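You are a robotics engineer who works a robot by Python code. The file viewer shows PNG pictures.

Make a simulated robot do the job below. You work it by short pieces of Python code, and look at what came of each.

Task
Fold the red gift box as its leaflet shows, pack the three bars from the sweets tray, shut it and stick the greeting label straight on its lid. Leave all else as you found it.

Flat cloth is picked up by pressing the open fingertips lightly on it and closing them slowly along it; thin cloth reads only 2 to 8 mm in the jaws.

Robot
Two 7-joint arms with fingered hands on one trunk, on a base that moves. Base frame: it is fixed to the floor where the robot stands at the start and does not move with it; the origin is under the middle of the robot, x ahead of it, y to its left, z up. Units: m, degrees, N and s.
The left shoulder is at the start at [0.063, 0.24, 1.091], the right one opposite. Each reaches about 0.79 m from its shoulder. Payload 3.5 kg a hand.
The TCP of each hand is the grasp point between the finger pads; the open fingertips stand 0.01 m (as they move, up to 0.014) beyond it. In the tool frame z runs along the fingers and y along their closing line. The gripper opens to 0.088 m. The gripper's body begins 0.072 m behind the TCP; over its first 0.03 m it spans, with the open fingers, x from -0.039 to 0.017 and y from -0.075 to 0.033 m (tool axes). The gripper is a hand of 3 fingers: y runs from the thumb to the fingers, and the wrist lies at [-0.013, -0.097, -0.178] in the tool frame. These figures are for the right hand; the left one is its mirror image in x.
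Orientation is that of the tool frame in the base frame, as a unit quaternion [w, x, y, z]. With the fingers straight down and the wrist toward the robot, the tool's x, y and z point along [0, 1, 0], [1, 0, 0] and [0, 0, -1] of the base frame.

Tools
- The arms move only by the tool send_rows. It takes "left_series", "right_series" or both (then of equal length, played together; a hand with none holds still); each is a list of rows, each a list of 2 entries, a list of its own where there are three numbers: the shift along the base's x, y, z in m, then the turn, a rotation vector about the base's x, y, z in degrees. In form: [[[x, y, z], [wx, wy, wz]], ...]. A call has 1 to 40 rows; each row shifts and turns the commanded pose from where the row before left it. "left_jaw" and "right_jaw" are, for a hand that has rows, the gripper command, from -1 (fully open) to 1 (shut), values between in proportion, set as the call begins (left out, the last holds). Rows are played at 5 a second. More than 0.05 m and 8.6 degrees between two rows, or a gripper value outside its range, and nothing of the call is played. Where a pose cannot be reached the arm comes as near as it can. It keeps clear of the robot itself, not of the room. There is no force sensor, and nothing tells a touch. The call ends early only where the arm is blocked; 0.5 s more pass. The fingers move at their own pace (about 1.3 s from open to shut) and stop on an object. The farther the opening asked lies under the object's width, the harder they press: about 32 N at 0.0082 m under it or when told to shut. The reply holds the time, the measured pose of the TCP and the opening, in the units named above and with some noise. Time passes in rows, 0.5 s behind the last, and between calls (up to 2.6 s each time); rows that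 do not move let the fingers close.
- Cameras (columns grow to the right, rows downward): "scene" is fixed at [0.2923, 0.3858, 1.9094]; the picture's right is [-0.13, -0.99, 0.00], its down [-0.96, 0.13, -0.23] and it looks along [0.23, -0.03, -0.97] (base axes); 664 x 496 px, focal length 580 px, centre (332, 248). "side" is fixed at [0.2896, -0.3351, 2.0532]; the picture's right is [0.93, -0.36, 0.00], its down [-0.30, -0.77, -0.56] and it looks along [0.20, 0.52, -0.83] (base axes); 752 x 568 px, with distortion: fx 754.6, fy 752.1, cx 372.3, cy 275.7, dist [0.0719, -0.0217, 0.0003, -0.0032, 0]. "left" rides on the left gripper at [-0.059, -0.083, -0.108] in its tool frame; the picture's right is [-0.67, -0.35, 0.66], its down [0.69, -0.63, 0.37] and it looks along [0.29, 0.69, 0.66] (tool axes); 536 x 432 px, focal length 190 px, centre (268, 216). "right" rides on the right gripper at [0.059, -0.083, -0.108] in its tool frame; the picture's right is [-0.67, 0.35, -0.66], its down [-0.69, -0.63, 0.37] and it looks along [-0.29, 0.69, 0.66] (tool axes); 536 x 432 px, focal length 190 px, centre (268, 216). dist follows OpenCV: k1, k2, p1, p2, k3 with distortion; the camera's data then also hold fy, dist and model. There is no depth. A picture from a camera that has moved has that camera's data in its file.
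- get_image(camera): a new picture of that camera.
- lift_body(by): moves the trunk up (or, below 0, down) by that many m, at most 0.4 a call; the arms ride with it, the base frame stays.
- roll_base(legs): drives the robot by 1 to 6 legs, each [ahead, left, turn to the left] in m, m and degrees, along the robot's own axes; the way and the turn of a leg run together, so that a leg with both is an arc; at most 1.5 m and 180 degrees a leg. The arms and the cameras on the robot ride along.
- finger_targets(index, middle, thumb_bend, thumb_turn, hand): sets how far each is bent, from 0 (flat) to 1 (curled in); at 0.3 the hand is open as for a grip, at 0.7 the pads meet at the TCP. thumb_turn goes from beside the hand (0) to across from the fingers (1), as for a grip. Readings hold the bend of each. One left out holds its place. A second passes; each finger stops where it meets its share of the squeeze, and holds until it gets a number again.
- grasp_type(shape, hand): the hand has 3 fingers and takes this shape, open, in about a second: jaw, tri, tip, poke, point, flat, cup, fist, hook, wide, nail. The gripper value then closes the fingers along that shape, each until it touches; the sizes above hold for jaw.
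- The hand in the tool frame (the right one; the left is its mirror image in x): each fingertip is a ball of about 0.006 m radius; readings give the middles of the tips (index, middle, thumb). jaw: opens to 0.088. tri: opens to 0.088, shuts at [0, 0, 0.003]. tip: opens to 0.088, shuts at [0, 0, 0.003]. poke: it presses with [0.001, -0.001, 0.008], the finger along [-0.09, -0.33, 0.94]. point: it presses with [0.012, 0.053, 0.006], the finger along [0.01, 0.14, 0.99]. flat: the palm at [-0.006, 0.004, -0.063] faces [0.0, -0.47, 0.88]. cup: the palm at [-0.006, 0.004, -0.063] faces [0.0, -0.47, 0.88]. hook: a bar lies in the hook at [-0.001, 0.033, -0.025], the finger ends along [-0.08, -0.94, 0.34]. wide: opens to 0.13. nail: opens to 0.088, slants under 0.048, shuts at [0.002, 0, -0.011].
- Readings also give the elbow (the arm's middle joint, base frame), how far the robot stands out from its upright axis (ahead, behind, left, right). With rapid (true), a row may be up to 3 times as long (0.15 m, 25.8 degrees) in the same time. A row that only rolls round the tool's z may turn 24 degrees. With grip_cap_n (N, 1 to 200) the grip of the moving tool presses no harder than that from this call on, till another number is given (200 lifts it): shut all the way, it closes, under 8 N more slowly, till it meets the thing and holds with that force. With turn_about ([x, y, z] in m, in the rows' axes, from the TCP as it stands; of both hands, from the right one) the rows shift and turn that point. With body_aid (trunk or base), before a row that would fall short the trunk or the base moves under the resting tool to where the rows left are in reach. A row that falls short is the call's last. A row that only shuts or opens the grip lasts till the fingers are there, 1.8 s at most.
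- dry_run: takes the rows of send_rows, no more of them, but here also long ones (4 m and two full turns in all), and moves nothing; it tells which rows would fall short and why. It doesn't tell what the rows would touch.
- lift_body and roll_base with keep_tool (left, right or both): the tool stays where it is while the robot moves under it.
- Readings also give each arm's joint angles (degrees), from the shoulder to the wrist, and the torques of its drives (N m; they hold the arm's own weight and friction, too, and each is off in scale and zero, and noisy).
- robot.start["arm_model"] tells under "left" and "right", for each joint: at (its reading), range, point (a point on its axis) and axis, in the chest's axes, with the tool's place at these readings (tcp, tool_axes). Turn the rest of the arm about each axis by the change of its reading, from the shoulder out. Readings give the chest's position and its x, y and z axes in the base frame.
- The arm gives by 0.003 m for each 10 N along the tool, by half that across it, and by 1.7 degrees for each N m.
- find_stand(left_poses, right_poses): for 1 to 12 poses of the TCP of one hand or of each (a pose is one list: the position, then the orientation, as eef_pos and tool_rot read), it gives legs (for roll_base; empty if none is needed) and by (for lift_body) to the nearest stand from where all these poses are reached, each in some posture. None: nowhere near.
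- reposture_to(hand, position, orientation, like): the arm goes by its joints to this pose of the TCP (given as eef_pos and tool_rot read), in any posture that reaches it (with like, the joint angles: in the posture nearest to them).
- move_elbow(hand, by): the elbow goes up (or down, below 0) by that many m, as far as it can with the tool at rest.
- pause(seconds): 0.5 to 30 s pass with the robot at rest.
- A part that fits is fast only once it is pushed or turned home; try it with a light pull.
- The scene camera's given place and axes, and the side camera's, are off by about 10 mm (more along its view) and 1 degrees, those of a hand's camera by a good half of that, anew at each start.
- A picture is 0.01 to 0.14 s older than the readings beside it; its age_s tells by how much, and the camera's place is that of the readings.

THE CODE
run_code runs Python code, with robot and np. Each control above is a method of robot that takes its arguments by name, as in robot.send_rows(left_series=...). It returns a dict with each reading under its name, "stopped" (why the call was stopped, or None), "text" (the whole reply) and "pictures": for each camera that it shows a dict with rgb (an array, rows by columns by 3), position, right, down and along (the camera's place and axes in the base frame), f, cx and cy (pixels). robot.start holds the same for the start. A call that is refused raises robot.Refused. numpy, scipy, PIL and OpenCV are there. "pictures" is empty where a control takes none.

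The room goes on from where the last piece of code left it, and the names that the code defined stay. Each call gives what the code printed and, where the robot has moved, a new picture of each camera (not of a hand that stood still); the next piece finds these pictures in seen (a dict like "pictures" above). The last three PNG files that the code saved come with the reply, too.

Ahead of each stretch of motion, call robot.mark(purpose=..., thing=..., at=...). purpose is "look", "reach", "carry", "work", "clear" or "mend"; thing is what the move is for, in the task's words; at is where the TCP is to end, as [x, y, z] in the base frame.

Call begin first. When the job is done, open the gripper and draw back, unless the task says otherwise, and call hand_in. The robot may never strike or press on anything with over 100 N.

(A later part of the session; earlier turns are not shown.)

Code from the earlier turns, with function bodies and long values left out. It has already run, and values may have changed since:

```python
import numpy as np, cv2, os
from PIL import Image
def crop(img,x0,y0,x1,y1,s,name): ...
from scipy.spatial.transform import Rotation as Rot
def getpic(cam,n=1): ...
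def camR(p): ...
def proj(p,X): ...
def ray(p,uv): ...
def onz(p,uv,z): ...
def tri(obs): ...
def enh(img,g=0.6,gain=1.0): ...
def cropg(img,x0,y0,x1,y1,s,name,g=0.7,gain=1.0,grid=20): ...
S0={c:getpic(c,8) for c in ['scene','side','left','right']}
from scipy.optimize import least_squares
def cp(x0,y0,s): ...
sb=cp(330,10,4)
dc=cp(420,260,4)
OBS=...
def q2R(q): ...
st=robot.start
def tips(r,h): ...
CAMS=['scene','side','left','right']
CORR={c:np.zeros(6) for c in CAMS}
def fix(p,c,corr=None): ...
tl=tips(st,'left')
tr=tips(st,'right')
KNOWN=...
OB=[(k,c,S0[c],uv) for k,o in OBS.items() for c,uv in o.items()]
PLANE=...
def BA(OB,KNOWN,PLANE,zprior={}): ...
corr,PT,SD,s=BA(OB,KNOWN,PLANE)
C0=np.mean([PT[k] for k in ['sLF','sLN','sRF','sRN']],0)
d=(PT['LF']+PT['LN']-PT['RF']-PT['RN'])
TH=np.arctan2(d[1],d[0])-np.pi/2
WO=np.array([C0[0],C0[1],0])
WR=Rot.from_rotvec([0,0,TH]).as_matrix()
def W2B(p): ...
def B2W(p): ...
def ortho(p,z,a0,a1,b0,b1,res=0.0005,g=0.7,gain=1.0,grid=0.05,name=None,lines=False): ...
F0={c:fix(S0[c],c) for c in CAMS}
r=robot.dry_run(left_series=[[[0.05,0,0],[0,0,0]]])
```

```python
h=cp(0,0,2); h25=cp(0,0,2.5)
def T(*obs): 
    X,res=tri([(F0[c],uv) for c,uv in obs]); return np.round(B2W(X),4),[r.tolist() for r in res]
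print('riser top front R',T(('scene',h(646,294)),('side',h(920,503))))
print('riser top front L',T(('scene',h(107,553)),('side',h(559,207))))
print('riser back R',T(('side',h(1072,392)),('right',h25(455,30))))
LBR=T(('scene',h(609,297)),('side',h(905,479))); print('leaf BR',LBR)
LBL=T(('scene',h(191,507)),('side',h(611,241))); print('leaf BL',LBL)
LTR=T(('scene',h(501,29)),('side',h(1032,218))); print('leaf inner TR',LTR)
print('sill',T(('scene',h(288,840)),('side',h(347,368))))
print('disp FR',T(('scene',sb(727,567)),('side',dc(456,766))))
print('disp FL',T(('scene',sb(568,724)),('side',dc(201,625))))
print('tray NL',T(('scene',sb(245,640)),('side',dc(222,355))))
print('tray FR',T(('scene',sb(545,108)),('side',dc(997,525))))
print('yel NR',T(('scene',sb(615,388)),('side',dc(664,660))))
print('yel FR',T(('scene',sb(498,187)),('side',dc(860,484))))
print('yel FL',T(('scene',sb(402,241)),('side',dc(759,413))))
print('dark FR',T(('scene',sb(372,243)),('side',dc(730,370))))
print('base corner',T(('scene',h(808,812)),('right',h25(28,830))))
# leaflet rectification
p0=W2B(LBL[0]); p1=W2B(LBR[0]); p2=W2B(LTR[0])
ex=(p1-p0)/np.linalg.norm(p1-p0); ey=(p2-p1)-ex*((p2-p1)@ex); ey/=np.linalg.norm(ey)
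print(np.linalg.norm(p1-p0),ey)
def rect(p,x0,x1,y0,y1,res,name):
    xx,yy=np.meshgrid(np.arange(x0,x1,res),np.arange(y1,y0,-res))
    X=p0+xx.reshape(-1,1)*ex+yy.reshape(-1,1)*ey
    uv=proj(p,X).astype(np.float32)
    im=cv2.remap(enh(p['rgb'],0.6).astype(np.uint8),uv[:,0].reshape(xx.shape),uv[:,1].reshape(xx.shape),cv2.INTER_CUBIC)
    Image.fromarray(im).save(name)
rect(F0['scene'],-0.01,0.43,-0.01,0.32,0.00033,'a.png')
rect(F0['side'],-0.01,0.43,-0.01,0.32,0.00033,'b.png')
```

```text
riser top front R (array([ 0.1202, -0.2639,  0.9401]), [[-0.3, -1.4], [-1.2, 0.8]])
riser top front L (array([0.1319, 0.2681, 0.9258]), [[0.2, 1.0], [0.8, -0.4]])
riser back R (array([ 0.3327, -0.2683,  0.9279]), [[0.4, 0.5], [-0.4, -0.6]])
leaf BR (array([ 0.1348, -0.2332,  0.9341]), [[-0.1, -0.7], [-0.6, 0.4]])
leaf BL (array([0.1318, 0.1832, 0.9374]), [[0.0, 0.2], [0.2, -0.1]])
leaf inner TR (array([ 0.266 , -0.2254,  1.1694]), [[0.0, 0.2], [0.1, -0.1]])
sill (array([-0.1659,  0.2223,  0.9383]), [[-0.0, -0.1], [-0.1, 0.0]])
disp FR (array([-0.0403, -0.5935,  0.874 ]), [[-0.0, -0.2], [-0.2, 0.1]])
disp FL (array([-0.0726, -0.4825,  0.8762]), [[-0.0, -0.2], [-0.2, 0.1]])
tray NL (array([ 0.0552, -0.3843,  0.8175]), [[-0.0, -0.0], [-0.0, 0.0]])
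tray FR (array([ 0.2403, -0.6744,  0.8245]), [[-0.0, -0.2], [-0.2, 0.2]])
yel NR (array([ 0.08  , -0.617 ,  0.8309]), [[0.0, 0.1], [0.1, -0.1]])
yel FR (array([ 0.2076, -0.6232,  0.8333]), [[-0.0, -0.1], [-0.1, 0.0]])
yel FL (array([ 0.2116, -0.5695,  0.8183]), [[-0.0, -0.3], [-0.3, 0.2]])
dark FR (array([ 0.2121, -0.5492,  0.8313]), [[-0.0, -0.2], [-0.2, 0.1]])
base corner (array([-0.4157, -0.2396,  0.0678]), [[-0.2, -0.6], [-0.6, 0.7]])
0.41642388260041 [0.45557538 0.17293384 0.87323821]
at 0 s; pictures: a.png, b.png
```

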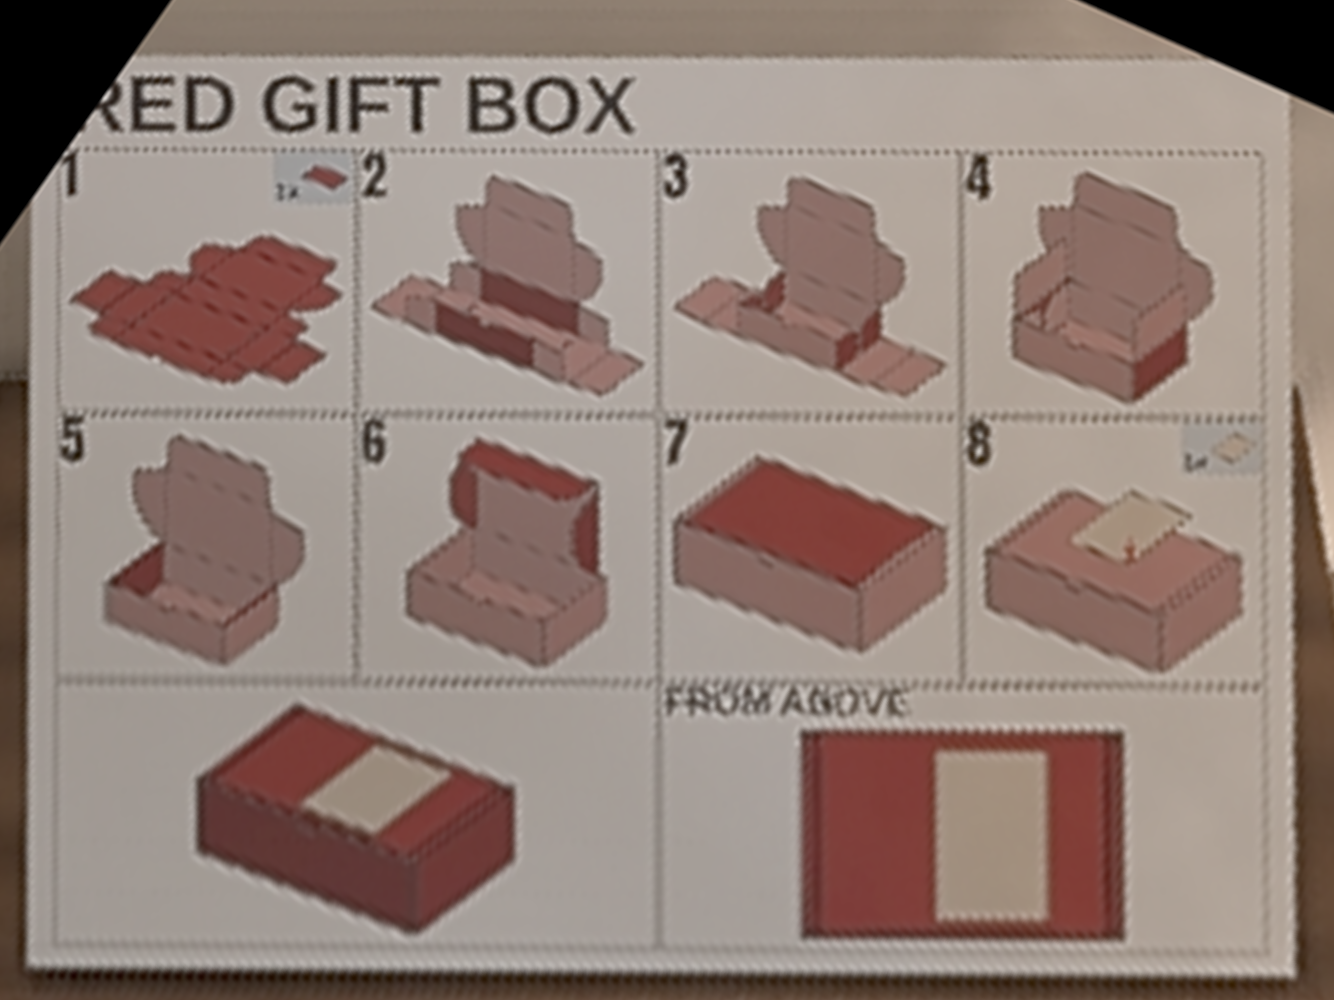

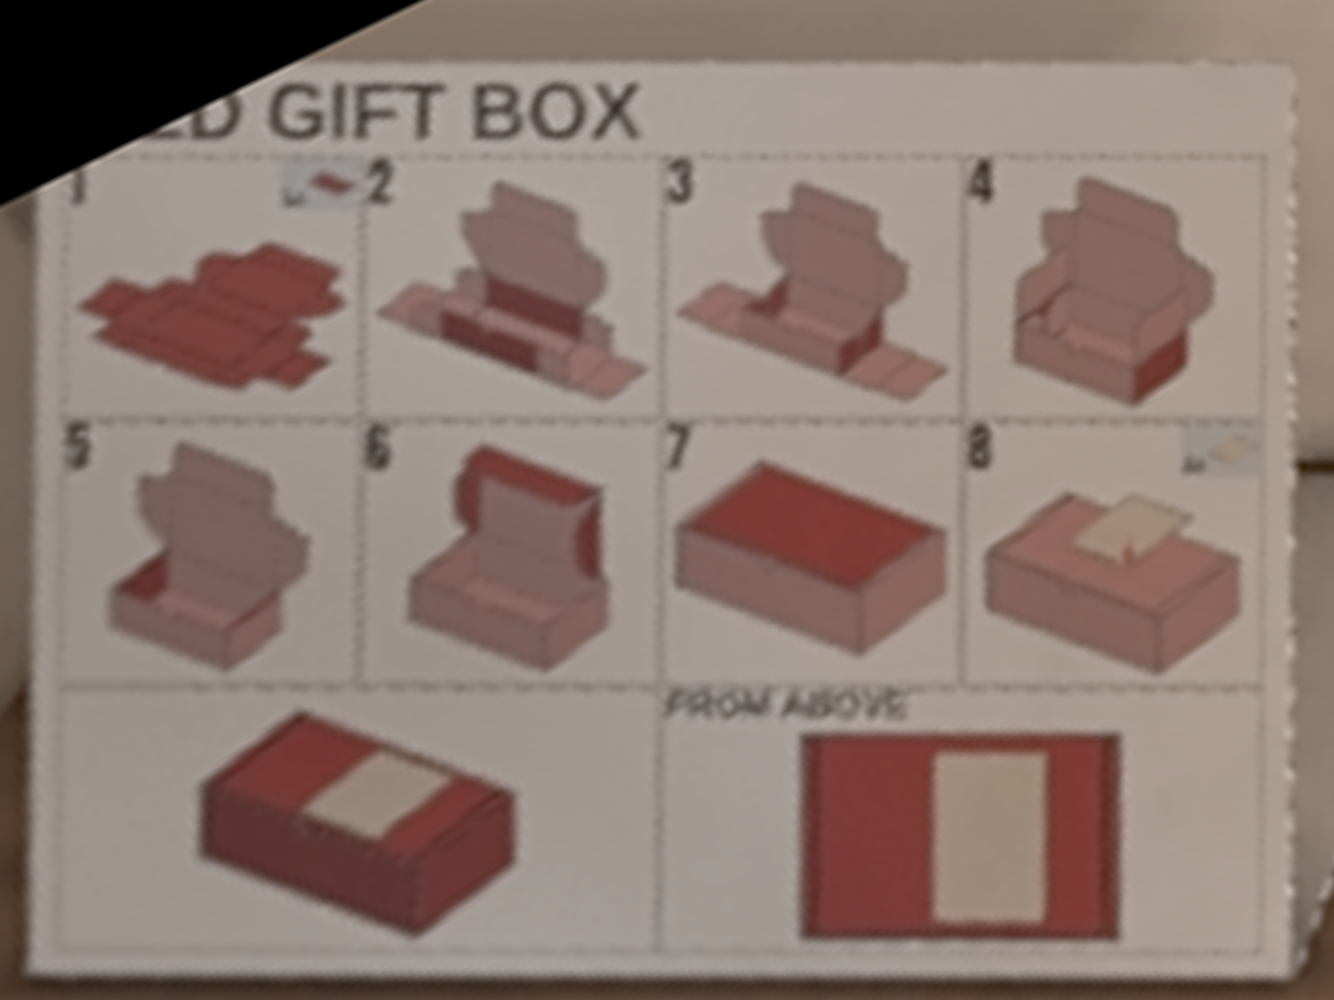

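```python
AM=robot.start['arm_model']
def _rot(ax,t):
    K=np.array([[0,-ax[2],ax[1]],[ax[2],0,-ax[0]],[-ax[1],ax[0],0]]); return np.eye(3)+np.sin(t)*K+(1-np.cos(t))*K@K
ARM={}
for hd in ['left','right']:
    m=AM[hd]; ax=np.array(m['axis']); ax/=np.linalg.norm(ax,axis=1)[:,None]
    Rt=np.array(m['tool_axes']).T; U,_,Vt=np.linalg.svd(Rt)
    ARM[hd]=dict(at=np.array(m['at']),ax=ax,pt=np.array(m['point']),tcp=np.array(m['tcp']),Rt=U@Vt,rng=np.array(m['range']))
def fk(hd,q):
    m=ARM[hd]; R=np.eye(3); t=np.zeros(3); pts=[]; axs=[]
    for i in range(7):
        pts.append(R@m['pt'][i]+t); axs.append(R@m['ax'][i])
        Ri=_rot(m['ax'][i],np.radians(q[i]-m['at'][i])); ti=m['pt'][i]-Ri@m['pt'][i]
        t=R@ti+t; R=R@Ri
    return R@m['tcp']+t,R@m['Rt'],np.array(pts),np.array(axs)
def chestW(a,b,yaw,z=1.0957,pitch=12,fwd=0.035):
    R=Rot.from_euler('ZY',[yaw,pitch],degrees=True).as_matrix()
    return np.array([a+fwd*np.cos(np.radians(yaw)),b+fwd*np.sin(np.radians(yaw)),z]),R
def ik(hd,ch,p,R,q0,iters=100,qn=None,kn=0.0):
    cp_,cR=ch; pl=cR.T@(np.asarray(p)-cp_); Rl=cR.T@R; q=np.array(q0,float); rg=ARM[hd]['rng']
    for it in range(iters):
        x,Rx,pts,axs=fk(hd,q)
        e=np.concatenate([pl-x,0.3*Rot.from_matrix(Rl@Rx.T).as_rotvec()])
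        if np.linalg.norm(e)<2e-4 and (qn is None or it>25): break
        J=np.vstack([np.cross(axs,x-pts).T,0.3*axs.T])
        Jp=J.T@np.linalg.inv(J@J.T+1e-4*np.eye(6)); dq=Jp@e
        if qn is not None and it<iters-10: dq+=(np.eye(7)-np.linalg.pinv(J)@J)@np.radians(qn-q)*kn
        dq*=min(1,0.3/np.abs(dq).max()); q=np.clip(q+np.degrees(dq),rg[:,0]+2,rg[:,1]-2)
    x,Rx,pts,axs=fk(hd,q)
    return q,np.linalg.norm(e),pts@cR.T+cp_
RD=np.array([[0,1,0],[1,0,0],[0,0,-1.]]).T
def ori(yaw=0,pitch=0,roll=0):
    # W-frame tool orientation: fingers down; pitch>0 swings the fingers forward (toward tool +y); roll about the forward axis; yaw about z
    return Rot.from_euler('ZXY',[yaw,roll,-pitch],degrees=True).as_matrix()@RD
for hd in ['left','right']:
    x,R,pts,axs=fk(hd,np.zeros(7)); print(hd,np.round(x,3)); print(np.round(pts,3)); print(np.round(axs,2))
    print('wrist pts in tool',np.round((pts[5:]-x)@R,3),np.round(axs[6]@R,2))
ch=chestW(-0.76,-0.2,0,1.2,8)
rng=np.random.default_rng(0)
for hd,p,R in [('left',[-0.0,-0.0,0.81],ori(-20,0)),('left',[-0.25,-0.12,0.81],ori(-30,0)),('right',[-0.08,-0.25,0.81],ori(90,0))]:
    sols=[]
    for k in range(40):
        rg=ARM[hd]['rng']; q,e,pts=ik(hd,ch,p,R,rng.uniform(rg[:,0],rg[:,1]))
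        if e<1e-3: sols.append((pts[3][2],q,pts[3]))
    sols.sort(key=lambda s:s[0]); print(hd,p,len(sols))
    for s_ in sols[::3][:8]: print('  ',np.round(s_[1]),np.round(s_[2],2))
```

```text
left [ 0.009  0.227 -0.786]
[[ 0.037  0.172  0.001]
 [ 0.037  0.239  0.001]
 [ 0.037  0.239 -0.089]
 [ 0.067  0.239 -0.3  ]
 [ 0.038  0.239 -0.391]
 [ 0.038  0.24  -0.586]
 [ 0.038  0.24  -0.641]]
[[ 0.   -0.95 -0.3 ]
 [ 1.    0.    0.  ]
 [-0.   -0.    1.  ]
 [ 0.   -1.   -0.  ]
 [-0.   -0.    1.  ]
 [-0.   -0.87  0.5 ]
 [-0.   -0.    1.  ]]
wrist pts in tool [[ 0.013 -0.097 -0.178]
 [ 0.013 -0.064 -0.134]] [-0.  -0.6 -0.8]
right [ 0.01  -0.228 -0.787]
[[ 0.037 -0.174  0.   ]
 [ 0.037 -0.242  0.   ]
 [ 0.037 -0.242 -0.09 ]
 [ 0.067 -0.241 -0.301]
 [ 0.038 -0.241 -0.392]
 [ 0.039 -0.241 -0.587]
 [ 0.039 -0.241 -0.642]]
[[-0.   -0.96  0.29]
 [-1.   -0.   -0.  ]
 [ 0.    0.   -1.  ]
 [ 0.   -1.   -0.  ]
 [ 0.    0.   -1.  ]
 [ 0.   -0.87 -0.5 ]
 [ 0.    0.   -1.  ]]
wrist pts in tool [[-0.013 -0.097 -0.178]
 [-0.013 -0.064 -0.134]] [0.  0.6 0.8]
left [-0.0, -0.0, 0.81] 0
left [-0.25, -0.12, 0.81] 18
   [ 21.  -2.  -9. 100. 162.  91. 139.] [-0.59  0.01  0.91]
   [ 20. -13.  -0. 100. 155.  92. 128.] [-0.6  -0.03  0.91]
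   [ 20. -21.   7. 100. 150.  92. 119.] [-0.61 -0.07  0.92]
   [ 20. -21.   7. 100. 150.  92. 119.] [-0.61 -0.07  0.92]
   [ 20. -21.   7. 100.  25. -92.  -6.] [-0.61 -0.07  0.92]
   [  96.   38. -125.  101.   27.  -38.  119.] [-0.37  0.11  1.21]
right [-0.08, -0.25, 0.81] 0
at 0 s; pictures: none, as the robot has not moved
```

```python
QN={'left':np.array([25,25,0,95,20,-70,0.]),'right':np.array([25,25,0,95,-20,-70,0.])}
def tcp_for(tip,R,off): return np.asarray(tip,float)-R@np.asarray(off,float)
FL=[0,0.085,-0.014]
KP={'left':[([0.025,-0.01,0.809],ori(-10,-7),FL),([-0.17,-0.11,0.809],ori(-10,-7),FL),([-0.17,-0.11,0.83],ori(-10,10),FL),([-0.194,-0.07,0.809],ori(-80,0),FL),
 ([-0.194,-0.1,0.809],ori(-45,0),[0,0,0]),([-0.28,0.05,0.84],ori(-20,0),[0,0,0]),([-0.11,0.05,0.84],ori(-45,0),[0,0,0]),([-0.25,0.065,0.785],ori(0,15),FL),([-0.194,0.0,0.85],ori(-90,0),[0,0,0])],
'right':[([-0.015,-0.2,0.809],ori(30,0),FL),([-0.21,-0.3,0.809],ori(30,0),FL),([-0.09,-0.28,0.809],ori(90,0),FL),([-0.14,-0.18,0.85],ori(90,0),FL),([-0.31,-0.15,0.785],ori(20,15),FL),([-0.25,-0.15,0.85],ori(20,-10),FL),
 ([-0.25,-0.265,0.785],ori(0,15),FL),([-0.194,-0.2,0.85],ori(90,0),[0,0,0]),([-0.194,-0.1,0.809],ori(45,0),[0,0,0])]}
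def evalstand(a,b,yaw,z,pitch):
    ch=chestW(a,b,yaw,z,pitch); print('stand',a,b,yaw,z)
    for hd in KP:
        q=QN[hd].copy()
        for tip,R,off in KP[hd]:
            q,e,pts=ik(hd,ch,tcp_for(tip,R,off),R,q,qn=QN[hd],kn=0.1,iters=60)
            print(' ',hd[0],tip,np.round(q).astype(int),'e%.3f'%e,'elb',np.round(pts[3],2))
evalstand(-0.68,-0.29,10,1.15,10)
evalstand(-0.68,-0.25,5,1.2,8)
```

```text
stand -0.68 -0.29 10 1.15
  l [0.025, -0.01, 0.809] [ 53   9   7  63  41 -90  12] e0.000 elb [-0.41  0.    0.95]
  l [-0.17, -0.11, 0.809] [  17  -15   -1  118   33 -117   21] e0.000 elb [-0.58 -0.11  0.86]
  l [-0.17, -0.11, 0.83] [  7   0 -11 123  30 -87  19] e0.000 elb [-0.63 -0.05  0.84]
  l [-0.194, -0.07, 0.809] [  37   30   -7   81  107 -115  -33] e0.000 elb [-0.5   0.11  0.93]
  l [-0.194, -0.1, 0.809] [ 32  18 -15 101  71 -98   6] e0.000 elb [-0.51  0.05  0.89]
  l [-0.28, 0.05, 0.84] [ 13  40  -2 122  75 -94  25] e0.000 elb [-0.63  0.15  0.91]
  l [-0.11, 0.05, 0.84] [  48   23    4   71   81 -103  -16] e0.000 elb [-0.44  0.08  0.95]
  l [-0.25, 0.065, 0.785] [-12  17   4 122  42 -58   6] e0.000 elb [-0.75  0.03  0.87]
  l [-0.194, 0.0, 0.85] [  47   34  -14   79  120 -122  -30] e0.000 elb [-0.46  0.12  0.96]
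  r [-0.015, -0.2, 0.809] [ 39 -16   8  84  18 -88  12] e0.000 elb [-0.43 -0.39  0.9 ]
  r [-0.21, -0.3, 0.809] [  -3  -14  -11  132   27 -103   13] e0.000 elb [-0.62 -0.45  0.85]
  r [-0.09, -0.28, 0.809] [  45   11   10   72   84 -120  -31] e0.000 elb [-0.36 -0.51  0.92]
  r [-0.14, -0.18, 0.85] [  44    9   -7   85   85 -116  -12] e0.000 elb [-0.36 -0.49  0.91]
  r [-0.31, -0.15, 0.785] [-19 -12 -52 111 -37 -61  49] e0.000 elb [-0.7  -0.45  0.88]
  r [-0.25, -0.15, 0.85] [  12  -21  -37  115   15 -131   61] e0.040 elb [-0.56 -0.39  0.87]
  r [-0.25, -0.265, 0.785] [-18 -11 -42 116 -39 -68  62] e0.000 elb [-0.69 -0.46  0.87]
  r [-0.194, -0.2, 0.85] [  43    5  -16   93   81 -114   -1] e0.000 elb [-0.38 -0.47  0.91]
  r [-0.194, -0.1, 0.809] [ 37 -21 -16  83  19 -90  22] e0.004 elb [-0.46 -0.36  0.9 ]
stand -0.68 -0.25 5 1.2
  l [0.025, -0.01, 0.809] [ 44   8   5  65  36 -84  13] e0.000 elb [-0.42  0.03  0.97]
  l [-0.17, -0.11, 0.809] [   8  -11   -7  114   25 -103   23] e0.000 elb [-0.6  -0.06  0.9 ]
  l [-0.17, -0.11, 0.83] [ -1  -1 -15 118  18 -73  19] e0.000 elb [-0.65 -0.02  0.89]
  l [-0.194, -0.07, 0.809] [  28   27   -6   83   98 -107  -38] e0.000 elb [-0.5   0.12  0.95]
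  l [-0.194, -0.1, 0.809] [ 23  14 -14  99  61 -90   1] e0.000 elb [-0.52  0.06  0.92]
  l [-0.28, 0.05, 0.84] [  2  29  -1 123  63 -90  20] e0.000 elb [-0.64  0.14  0.93]
  l [-0.11, 0.05, 0.84] [ 37  23   3  75  76 -95 -18] e0.000 elb [-0.45  0.1   0.97]
  l [-0.25, 0.065, 0.785] [-19  12   0 117  31 -45   3] e0.000 elb [-0.75  0.04  0.92]
  l [-0.194, 0.0, 0.85] [  36   31  -12   83  110 -115  -34] e0.000 elb [-0.46  0.14  0.98]
  r [-0.015, -0.2, 0.809] [ 36 -13   3  75  20 -77   6] e0.000 elb [-0.44 -0.39  0.95]
  r [-0.21, -0.3, 0.809] [ -5  -1 -14 123  32 -90  12] e0.000 elb [-0.63 -0.48  0.9 ]
  r [-0.09, -0.28, 0.809] [  47    5   19   56   70 -114  -50] e0.000 elb [-0.36 -0.46  0.98]
  r [-0.14, -0.18, 0.85] [  41   -3    4   76   74 -118  -29] e0.000 elb [-0.4  -0.43  0.96]
  r [-0.31, -0.15, 0.785] [-28 -13 -44 106 -37 -41  34] e0.000 elb [-0.74 -0.4   0.94]
  r [-0.25, -0.15, 0.85] [   1  -21  -37  114    8 -114   46] e0.015 elb [-0.61 -0.36  0.92]
  r [-0.25, -0.265, 0.785] [-21  -9 -37 109 -39 -55  58] e0.000 elb [-0.71 -0.43  0.92]
  r [-0.194, -0.2, 0.85] [  38    2  -17   87   77 -109  -15] e0.000 elb [-0.41 -0.45  0.95]
  r [-0.194, -0.1, 0.809] [ 30 -21 -17  78  17 -80  12] e0.002 elb [-0.48 -0.34  0.94]
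at 0 s; pictures: none, as the robot has not moved
```

```python
def R2q(R):
    x,y,z,w=Rot.from_matrix(R).as_quat(); return [float(w),float(x),float(y),float(z)]
LAST={}
def meas(r,hd): return B2W(r[hd+'_eef_pos']),WR.T@q2R(r[hd+'_tool_rot'])
def tipsW(r,hd): return B2W(tips(r,hd))
def chest(r): return B2W(r['chest position']),WR.T@np.array(r['chest axes']).T
def ypr(R):
    y,ro,p=Rot.from_matrix(R@RD.T).as_euler('ZXY',degrees=True); return np.round([y,-p,ro],1)
def mark(purpose,thing,atW): robot.mark(purpose=purpose,thing=thing,at=[round(float(v),3) for v in W2B(atW)])
CMD={}
def rep(r,hands=('left','right'),tq=False):
    LAST['r']=r
    if r.get('stopped'): print('STOPPED',r['stopped'])
    for hd in hands:
        p,R=meas(r,hd); s='%s t%.1f p%s ypr%s w%.4f'%(hd[0].upper(),r['time_s'],np.round(p,4),ypr(R),r[hd+'_width'])
        if hd in CMD: s+=' err%s %.1fdeg'%(np.round((p-CMD[hd][0])*1000,1),np.degrees(Rot.from_matrix(R@CMD[hd][1].T).magnitude()))
        print(s); print('   q',np.round(r[hd+'_joint angles']).astype(int),'elb',np.round(B2W(r[hd+'_elbow']),2),'bend',r[hd+'_bend'],'tips',np.round(tipsW(r,hd),4).tolist())
        if tq: print('   tq',r[hd+'_joint torques'])
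print('window frame',B2W(onz(F0['side'],h(237,300),0.938)))
mark('reach','red gift box',[-0.03,0,0.95])
r=robot.lift_body(by=0.12); rep(r)
print(chest(r), r['trunk travel left (down, up)'], r['stands out'])
```

```text
window frame [-0.19450703  0.36847126  0.938     ]
L t2.0 p[-0.2051 -0.1153  1.1281] ypr[-21.1   0.1  -0.4] w0.0875
   q [-22  95  42 131 105 -82  65] elb [-0.46  0.16  1.26] bend [0.3, 0.3, 0.3, 0.97] tips [[-0.161, -0.138, 1.1265], [-0.155, -0.1246, 1.1243], [-0.2518, -0.0974, 1.1277]]
R t2.0 p[-0.3073 -0.4871  1.2094] ypr[-21.2   0.1  -0.2] w0.0875
   q [ 129   49  -88  116 -120   94 -112] elb [-0.54 -0.72  1.44] bend [0.3, 0.3, 0.3, 0.97] tips [[-0.2597, -0.4999, 1.2065], [-0.2639, -0.513, 1.2065], [-0.3539, -0.4696, 1.2089]]
(array([-0.68680359, -0.3274527 ,  1.2188    ]), array([[ 0.93003612,  0.36141961,  0.0659607 ],
       [-0.36060931,  0.93240327, -0.02406629],
       [-0.0702    , -0.0014    ,  0.9975    ]])) [-0.295, 0.16] [0.47, 0.23, 0.611, 0.363]
at 2 s; pictures: scene, right, left, side
```

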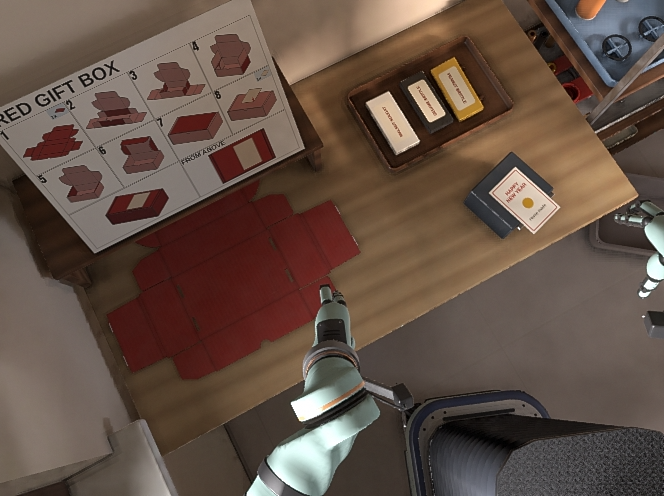

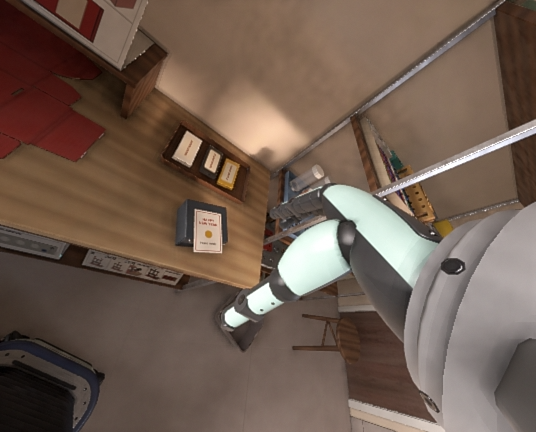

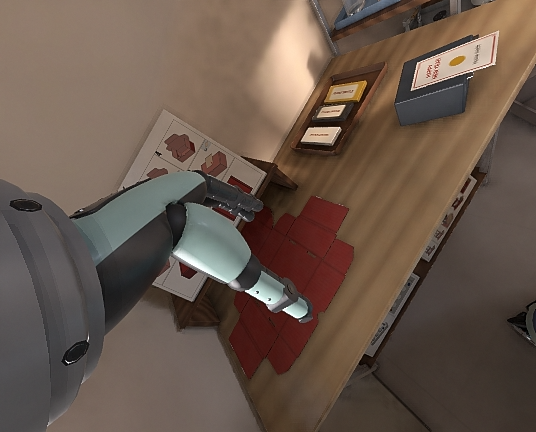

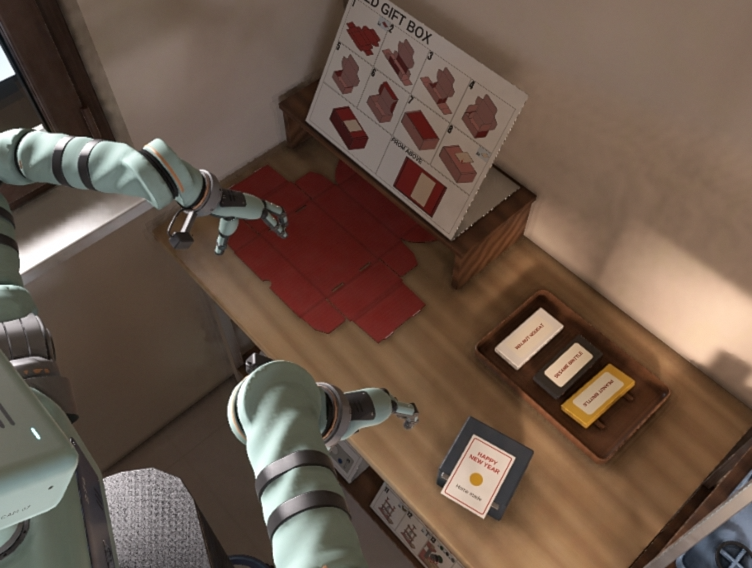

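```python
r=LAST['r']; ch0=chest(r)
STAND=(-0.665,-0.25,6.0)
def baseW(r):
    x,y,hh=r['robot x, y, heading']; p=B2W([x,y,0]); return p[0],p[1],hh-np.degrees(TH)
b0=baseW(r); print(b0)
def pre(p,R,b0,b1):
    Rz=Rot.from_euler('z',b0[2]-b1[2],degrees=True).as_matrix()
    return Rz@(np.array(p)-[b1[0],b1[1],0])+[b0[0],b0[1],0],Rz@R
TG={}
for hd,p,R in [('left',[-0.12,0.01,0.98],ori(-10,0)),('right',[-0.16,-0.26,1.02],ori(25,0))]:
    p_,R_=pre(p,R,b0,STAND)
    q,e,pts=ik(hd,ch0,p_,R_,QN[hd],qn=QN[hd]+[0,10,0,0,0,0,0],kn=0.1)
    TG[hd]=(p_,R_,q); print(hd,np.round(p_,3),np.round(q),e,np.round(pts[3],2))
    q0=np.array(r[hd+'_joint angles'])
    for s_ in np.linspace(0,1,9):
        x,Rx,pts,_=fk(hd,q0+(q-q0)*s_); print('   ',np.round(ch0[1]@x+ch0[0],2),'wr',np.round(ch0[1]@pts[5]+ch0[0],2),'el',np.round(ch0[1]@pts[3]+ch0[0],2))
```

```text
(np.float64(-0.6813804661643026), np.float64(-0.329233072793702), np.float64(-20.987405002610114))
left [-0.078 -0.345  0.98 ] [  40.    8.    8.   95.   52. -115.   30.] 1.55199721308305e-06 [-0.36 -0.18  0.99]
    [-0.21 -0.12  1.13] wr [-0.29 -0.07  1.31] el [-0.46  0.16  1.26]
    [-0.17 -0.08  1.13] wr [-0.28 -0.03  1.3 ] el [-0.47  0.17  1.2 ]
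    [-0.14 -0.05  1.12] wr [-0.26 -0.    1.27] el [-0.46  0.16  1.14]
    [-0.11 -0.04  1.09] wr [-0.24  0.01  1.24] el [-0.45  0.13  1.09]
    [-0.09 -0.05  1.05] wr [-0.21 -0.    1.21] el [-0.43  0.09  1.04]
    [-0.07 -0.1   1.01] wr [-0.18 -0.04  1.17] el [-0.4   0.03  1.01]
    [-0.06 -0.16  0.98] wr [-0.16 -0.1   1.15] el [-0.38 -0.03  0.99]
    [-0.06 -0.25  0.97] wr [-0.14 -0.18  1.15] el [-0.37 -0.1   0.98]
    [-0.08 -0.34  0.98] wr [-0.15 -0.28  1.16] el [-0.36 -0.18  0.99]
right [-0.236 -0.567  1.02 ] [  41.  -21.    6.  107.   32. -130.   32.] 0.008422772182918621 [-0.53 -0.51  1.  ]
    [-0.31 -0.49  1.21] wr [-0.41 -0.46  1.39] el [-0.54 -0.71  1.44]
    [-0.35 -0.33  1.2 ] wr [-0.4  -0.43  1.37] el [-0.49 -0.7   1.39]
    [-0.42 -0.22  1.28] wr [-0.41 -0.4   1.35] el [-0.45 -0.69  1.33]
    [-0.43 -0.2   1.41] wr [-0.41 -0.4   1.35] el [-0.43 -0.67  1.26]
    [-0.36 -0.29  1.51] wr [-0.4  -0.41  1.35] el [-0.43 -0.65  1.2 ]
    [-0.25 -0.42  1.5 ] wr [-0.38 -0.44  1.35] el [-0.44 -0.62  1.13]
    [-0.17 -0.53  1.36] wr [-0.36 -0.48  1.32] el [-0.46 -0.59  1.08]
    [-0.17 -0.58  1.18] wr [-0.34 -0.53  1.27] el [-0.49 -0.55  1.03]
    [-0.24 -0.57  1.02] wr [-0.33 -0.58  1.2 ] el [-0.53 -0.51  1.  ]
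at 2 s; pictures: none, as the robot has not moved
```

```python
def repost(hd,p,R,q):
    r=robot.reposture_to(hand=hd,position=[float(v) for v in W2B(p)],orientation=R2q(WR@R),like=[float(v) for v in q])
    CMD[hd]=(np.array(p,float),R.copy()); return r
for hd,p,R in [('left',[-0.10,0.03,0.94],ori(-10,5)),('right',[-0.14,-0.27,0.99],ori(25,20))]:
    p_,R_=pre(p,R,b0,STAND)
    q,e,pts=ik(hd,ch0,p_,R_,QN[hd],qn=QN[hd]+[0,15,-15,0,0,0,0],kn=0.1)
    print(hd,np.round(p_,3),np.round(q),e,np.round(pts[3],2))
    mark('reach','red gift box',p_)
    try:
        r=repost(hd,p_,R_,q); rep(r,[hd])
    except robot.Refused as ex:
        print('refused',ex); break
```

```text
left [-0.051 -0.336  0.94 ] [ 36.  21.  -4.  90.  53. -91.  27.] 3.781803333678092e-06 [-0.35 -0.11  1.  ]
L t4.3 p[-0.0498 -0.3366  0.9381] ypr[-37.    4.6   0.1] w0.0875 err[ 1.1 -0.5 -1.9] 0.5deg
   q [ 36  22  -5  90  54 -91  28] elb [-0.35 -0.11  1.  ] bend [0.3, 0.3, 0.3, 0.97] tips [[-0.0136, -0.3705, 0.9403], [-0.004, -0.3593, 0.9383], [-0.0897, -0.3067, 0.9338]]
right [-0.223 -0.585  0.99 ] [ 25.  -6.  -8. 114.  28. -92.  24.] 3.986204024865655e-06 [-0.6  -0.57  0.95]
R t8.0 p[-0.2222 -0.5853  0.9903] ypr[-1.7 19.9  0.1] w0.0875 err[ 0.4 -0.   0.3] 0.3deg
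   q [ 41  35 -40 116  40 -83  69] elb [-0.59 -0.76  1.03] bend [0.3, 0.3, 0.3, 0.97] tips [[-0.1751, -0.5815, 1.0043], [-0.1746, -0.5952, 1.0044], [-0.2689, -0.5843, 0.9729]]
at 8 s; pictures: scene, right, left, side
```

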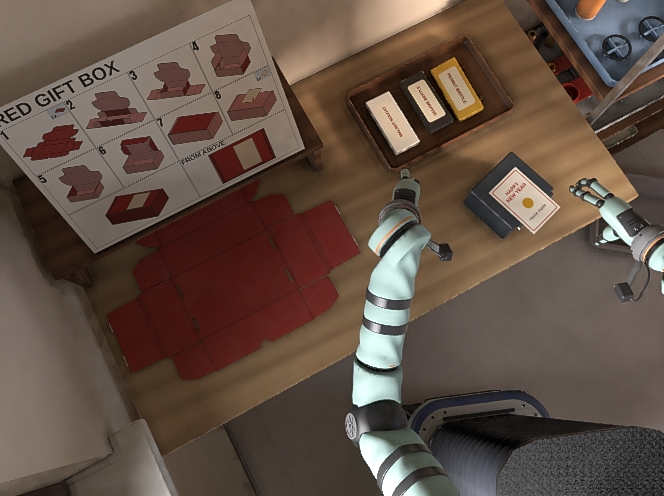

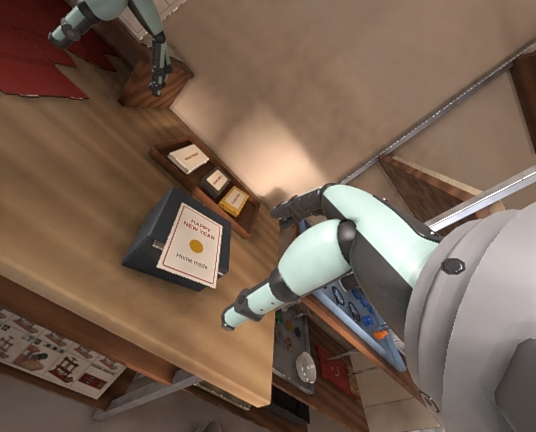

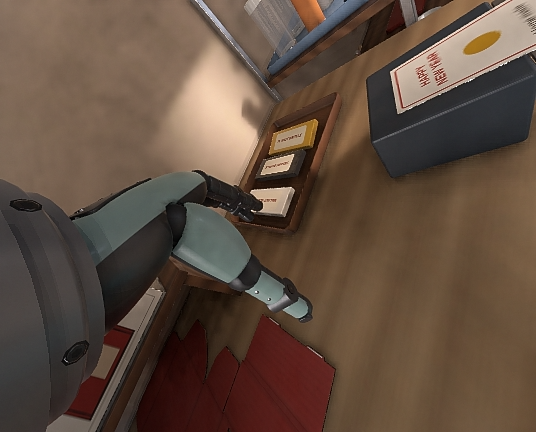

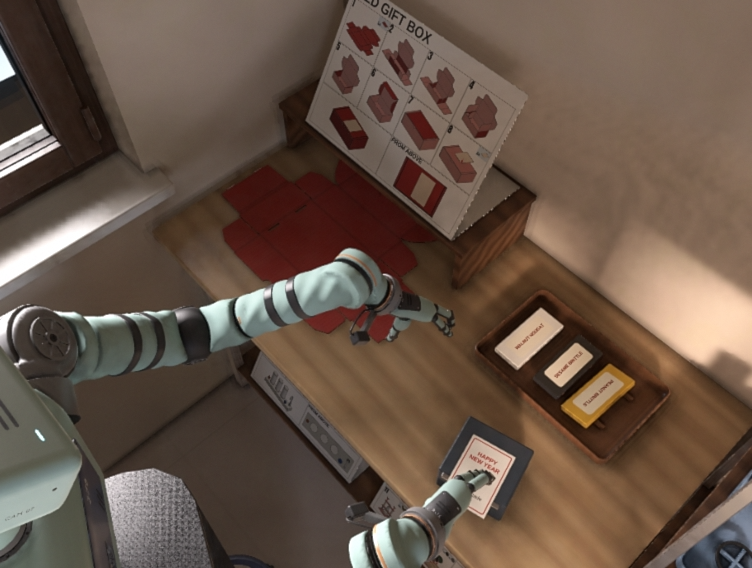

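```python
S1={c:getpic(c,6) for c in ['left','right']}
R1=LAST['r']
cropg(S1['left']['rgb'],120,290,360,432,5,'a.png',g=0.55)
cropg(S1['left']['rgb'],230,0,536,240,4,'b.png',g=0.6)
cropg(S1['right']['rgb'],0,20,280,300,4,'c.png',g=0.65)
for c in S1:
    f=fix(S1[c],c); print(c,{k:np.round(proj(f,PT[k])[0],1).tolist() for k in ['RF','RN','eRF','lTL','lTR','lBR','lBL','ldot','wFL','wFR','wNL','wNR']})
```

```text
left {'RF': [261.9, 314.2], 'RN': [334.6, 368.6], 'eRF': [225.2, 346.5], 'lTL': [396.3, 113.5], 'lTR': [388.3, 70.6], 'lBR': [557.0, -33.7], 'lBL': [615.7, 9.6], 'ldot': [479.2, 42.5], 'wFL': [240.9, 210.9], 'wFR': [249.9, 189.4], 'wNL': [280.2, 214.3], 'wNR': [290.1, 186.6]}
right {'RF': [86.7, 95.5], 'RN': [1.9, 89.8], 'eRF': [74.0, 63.8], 'lTL': [180.0, 199.7], 'lTR': [221.1, 224.4], 'lBR': [213.5, 286.4], 'lBL': [153.6, 263.6], 'ldot': [194.2, 243.8], 'wFL': [193.0, 141.8], 'wFR': [208.3, 156.9], 'wNL': [167.7, 150.5], 'wNR': [188.1, 168.9]}
at 8 s; pictures: a.png, b.png, c.png
```

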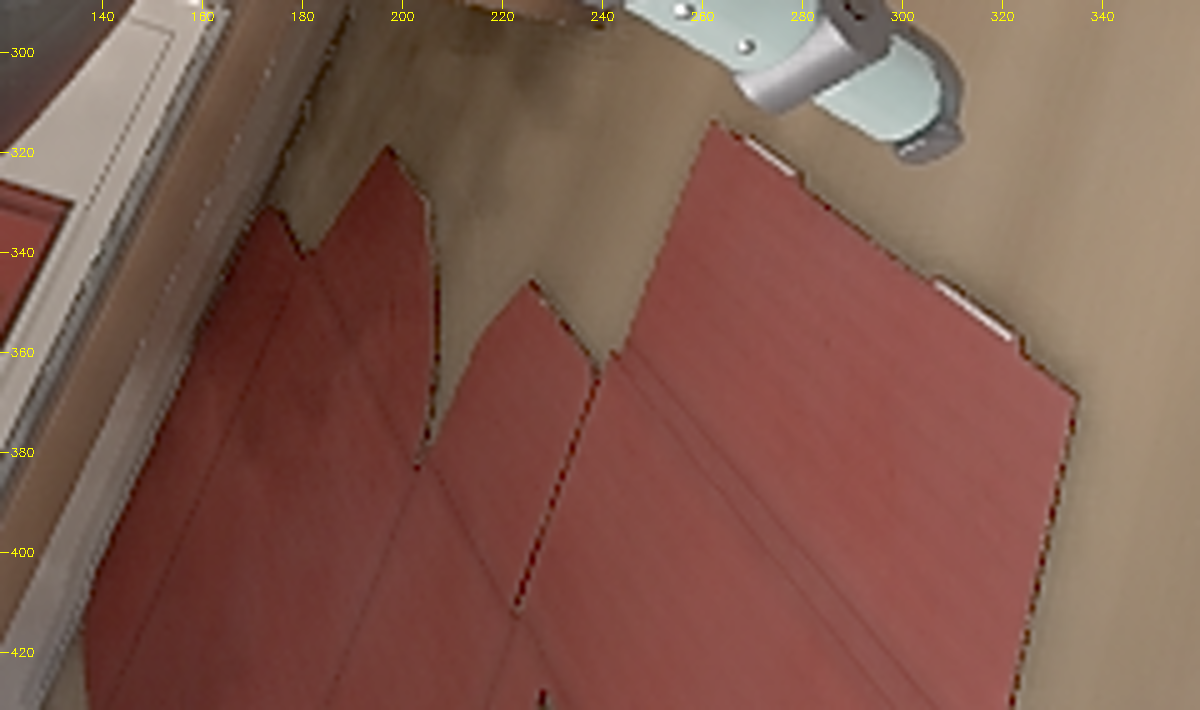

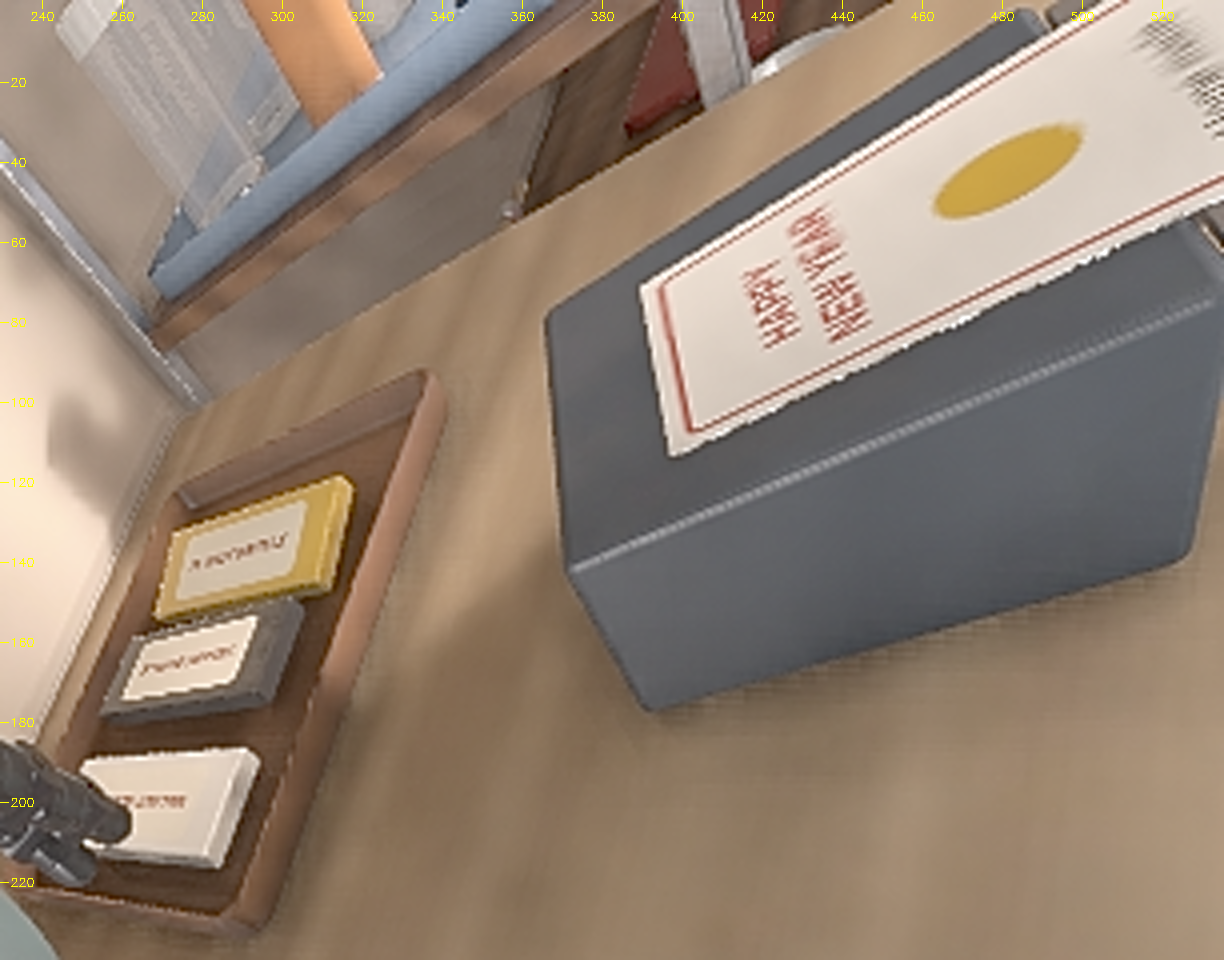

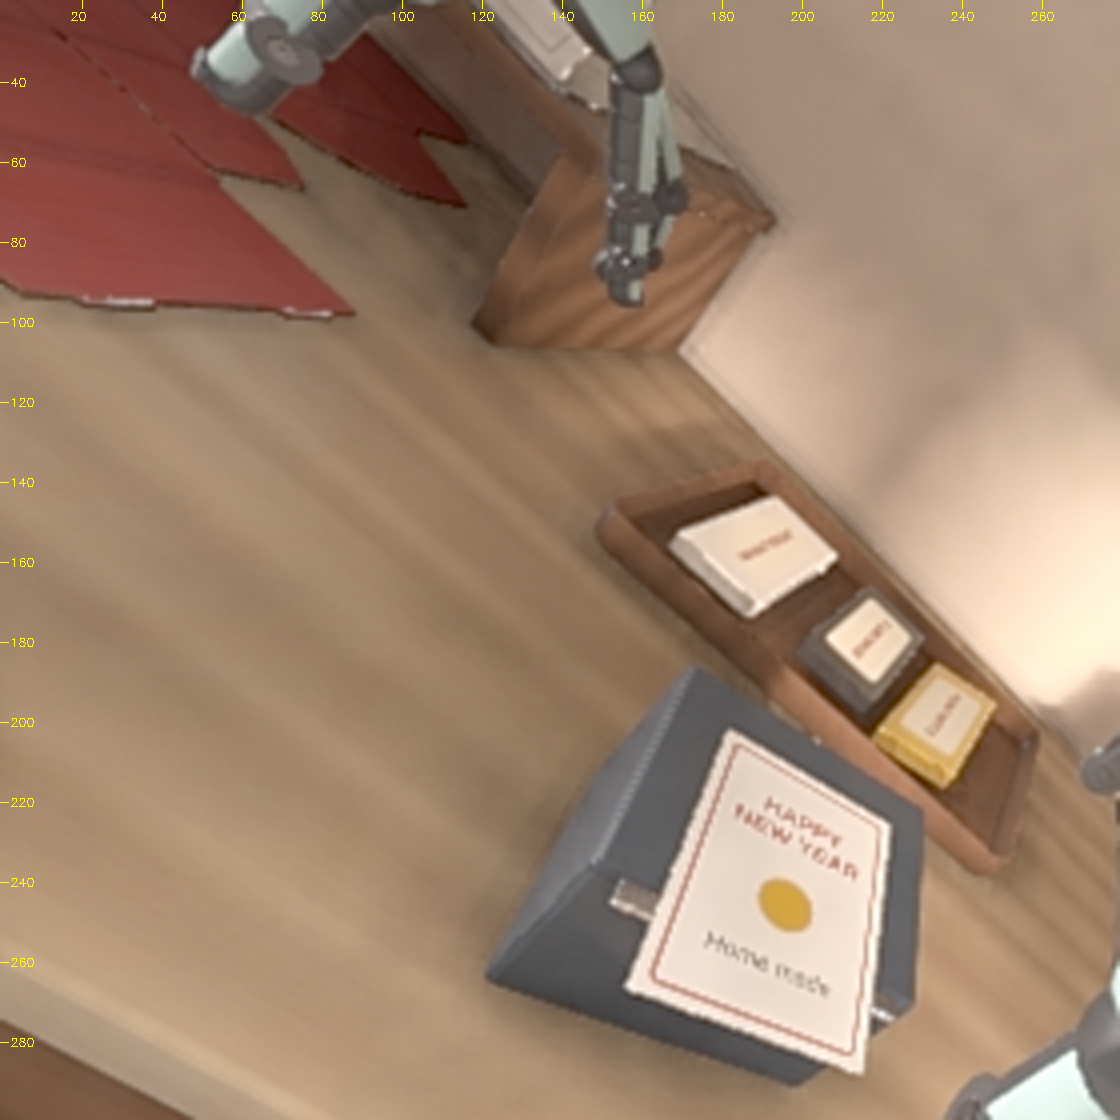

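```python
a_=cp(120,290,5); b_=cp(230,0,4); c_=cp(0,20,4)
OB+=[(k,'left',S1['left'],uv) for k,uv in [('RF',a_(714,120)),('RN',a_(1080,396)),('eRF',a_(531,281)),('lTL',b_(672,457)),('lTR',b_(641,287)),('ldot',b_(1003,172)),('wNR',b_(248,748)),('wNL',b_(207,857))]]
OB+=[(k,'right',S1['right'],uv) for k,uv in [('RF',c_(355,312)),('eRF',c_(303,186)),('lTL',c_(728,730)),('lTR',c_(891,823)),('lBR',c_(863,1074)),('lBL',c_(626,988)),('ldot',c_(785,905)),('wFL',c_(776,496)),('wFR',c_(837,553)),('wNL',c_(673,535)),('wNR',c_(752,602))]]
corr,PT,SD,s=BA(OB,KNOWN,PLANE)
print(s.cost,np.abs(s.fun).max())
for c in CAMS: print(c,np.round(corr[c][:3]*1000,1),np.round(np.degrees(corr[c][3:]),2))
for k in ['LF','RN','sRN','sLF','lBL','lBR','lTL','lTR','wNL','wFR']: print(k,np.round(B2W(PT[k]),4),np.round(SD[k]*1000,1))
CORR.update(corr); F0={c:fix(S0[c],c) for c in CAMS}
ortho(fix(S1['left'],'left'),PT['RF'][2],-0.1,0.36,-0.3,0.1,res=0.0007,g=0.55,name='a.png')
b0=baseW(R1); turn=STAND[2]-b0[2]
dW=np.array([STAND[0]-b0[0],STAND[1]-b0[1],0]); d=Rot.from_euler('z',-(b0[2]+turn/2),degrees=True).apply(dW)
print(d,turn)
mark('reach','red gift box',[-0.10,0.03,0.94])
r=robot.roll_base(legs=[[float(d[0]),float(d[1]),float(turn)]]); CMD.clear(); rep(r); print(baseW(r))
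```

```text
38.70923871437537 2.752408361184422
scene [  3.   -0.9 -24.4] [-0.54  0.49 -0.13]
side [ -4.1  -3.3 -11.2] [ 0.05 -0.16 -0.33]
left [0.5 3.3 2.7] [-0.09 -0.06 -0.51]
right [ 2.3 -3.5 -6.4] [ 0.42 -0.27 -0.48]
LF [0.0703 0.2505 0.7996] [1.6 2.5 1.5]
RN [-0.0591 -0.248   0.7997] [0.9 1.  1.5]
sRN [-0.0314 -0.1012  0.7997] [1.1 1.4 1.5]
sLF [0.0438 0.1038 0.7997] [1.3 2.  1.5]
lBL [-0.1993 -0.5412  0.8728] [0.9 0.8 1.2]
lBR [-0.179  -0.6155  0.8729] [1.1 0.9 1.2]
lTL [-0.0885 -0.5105  0.873 ] [1.  0.7 1.1]
lTR [-0.0676 -0.5846  0.873 ] [1.1 0.8 1.2]
wNL [ 0.0832 -0.4118  0.8215] [1.3 1.1 1.4]
wFR [ 0.215  -0.4691  0.8219] [1.7 1.4 1.4]
[0.00590721 0.08069265 0.        ] 26.987405002610114
L t10.2 p[-0.0966  0.0261  0.9384] ypr[-10.4   4.8  -0. ] w0.0875
   q [ 36  22  -5  90  54 -91  28] elb [-0.47  0.1   1.  ] bend [0.3, 0.3, 0.3, 0.97] tips [[-0.0491, 0.012, 0.9408], [-0.0455, 0.0263, 0.9388], [-0.1457, 0.035, 0.9339]]
R t10.2 p[-0.1405 -0.2743  0.9904] ypr[24.8 19.9 -0. ] w0.0875
   q [ 41  35 -40 116  40 -83  69] elb [-0.39 -0.6   1.03] bend [0.3, 0.3, 0.3, 0.97] tips [[-0.1001, -0.2498, 1.0043], [-0.0935, -0.2619, 1.0045], [-0.1826, -0.2944, 0.9731]]
(np.float64(-0.6662931927264202), np.float64(-0.24853069253010276), np.float64(5.512594997389886))
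at 10 s; pictures: scene, right, left, side, a.png
```

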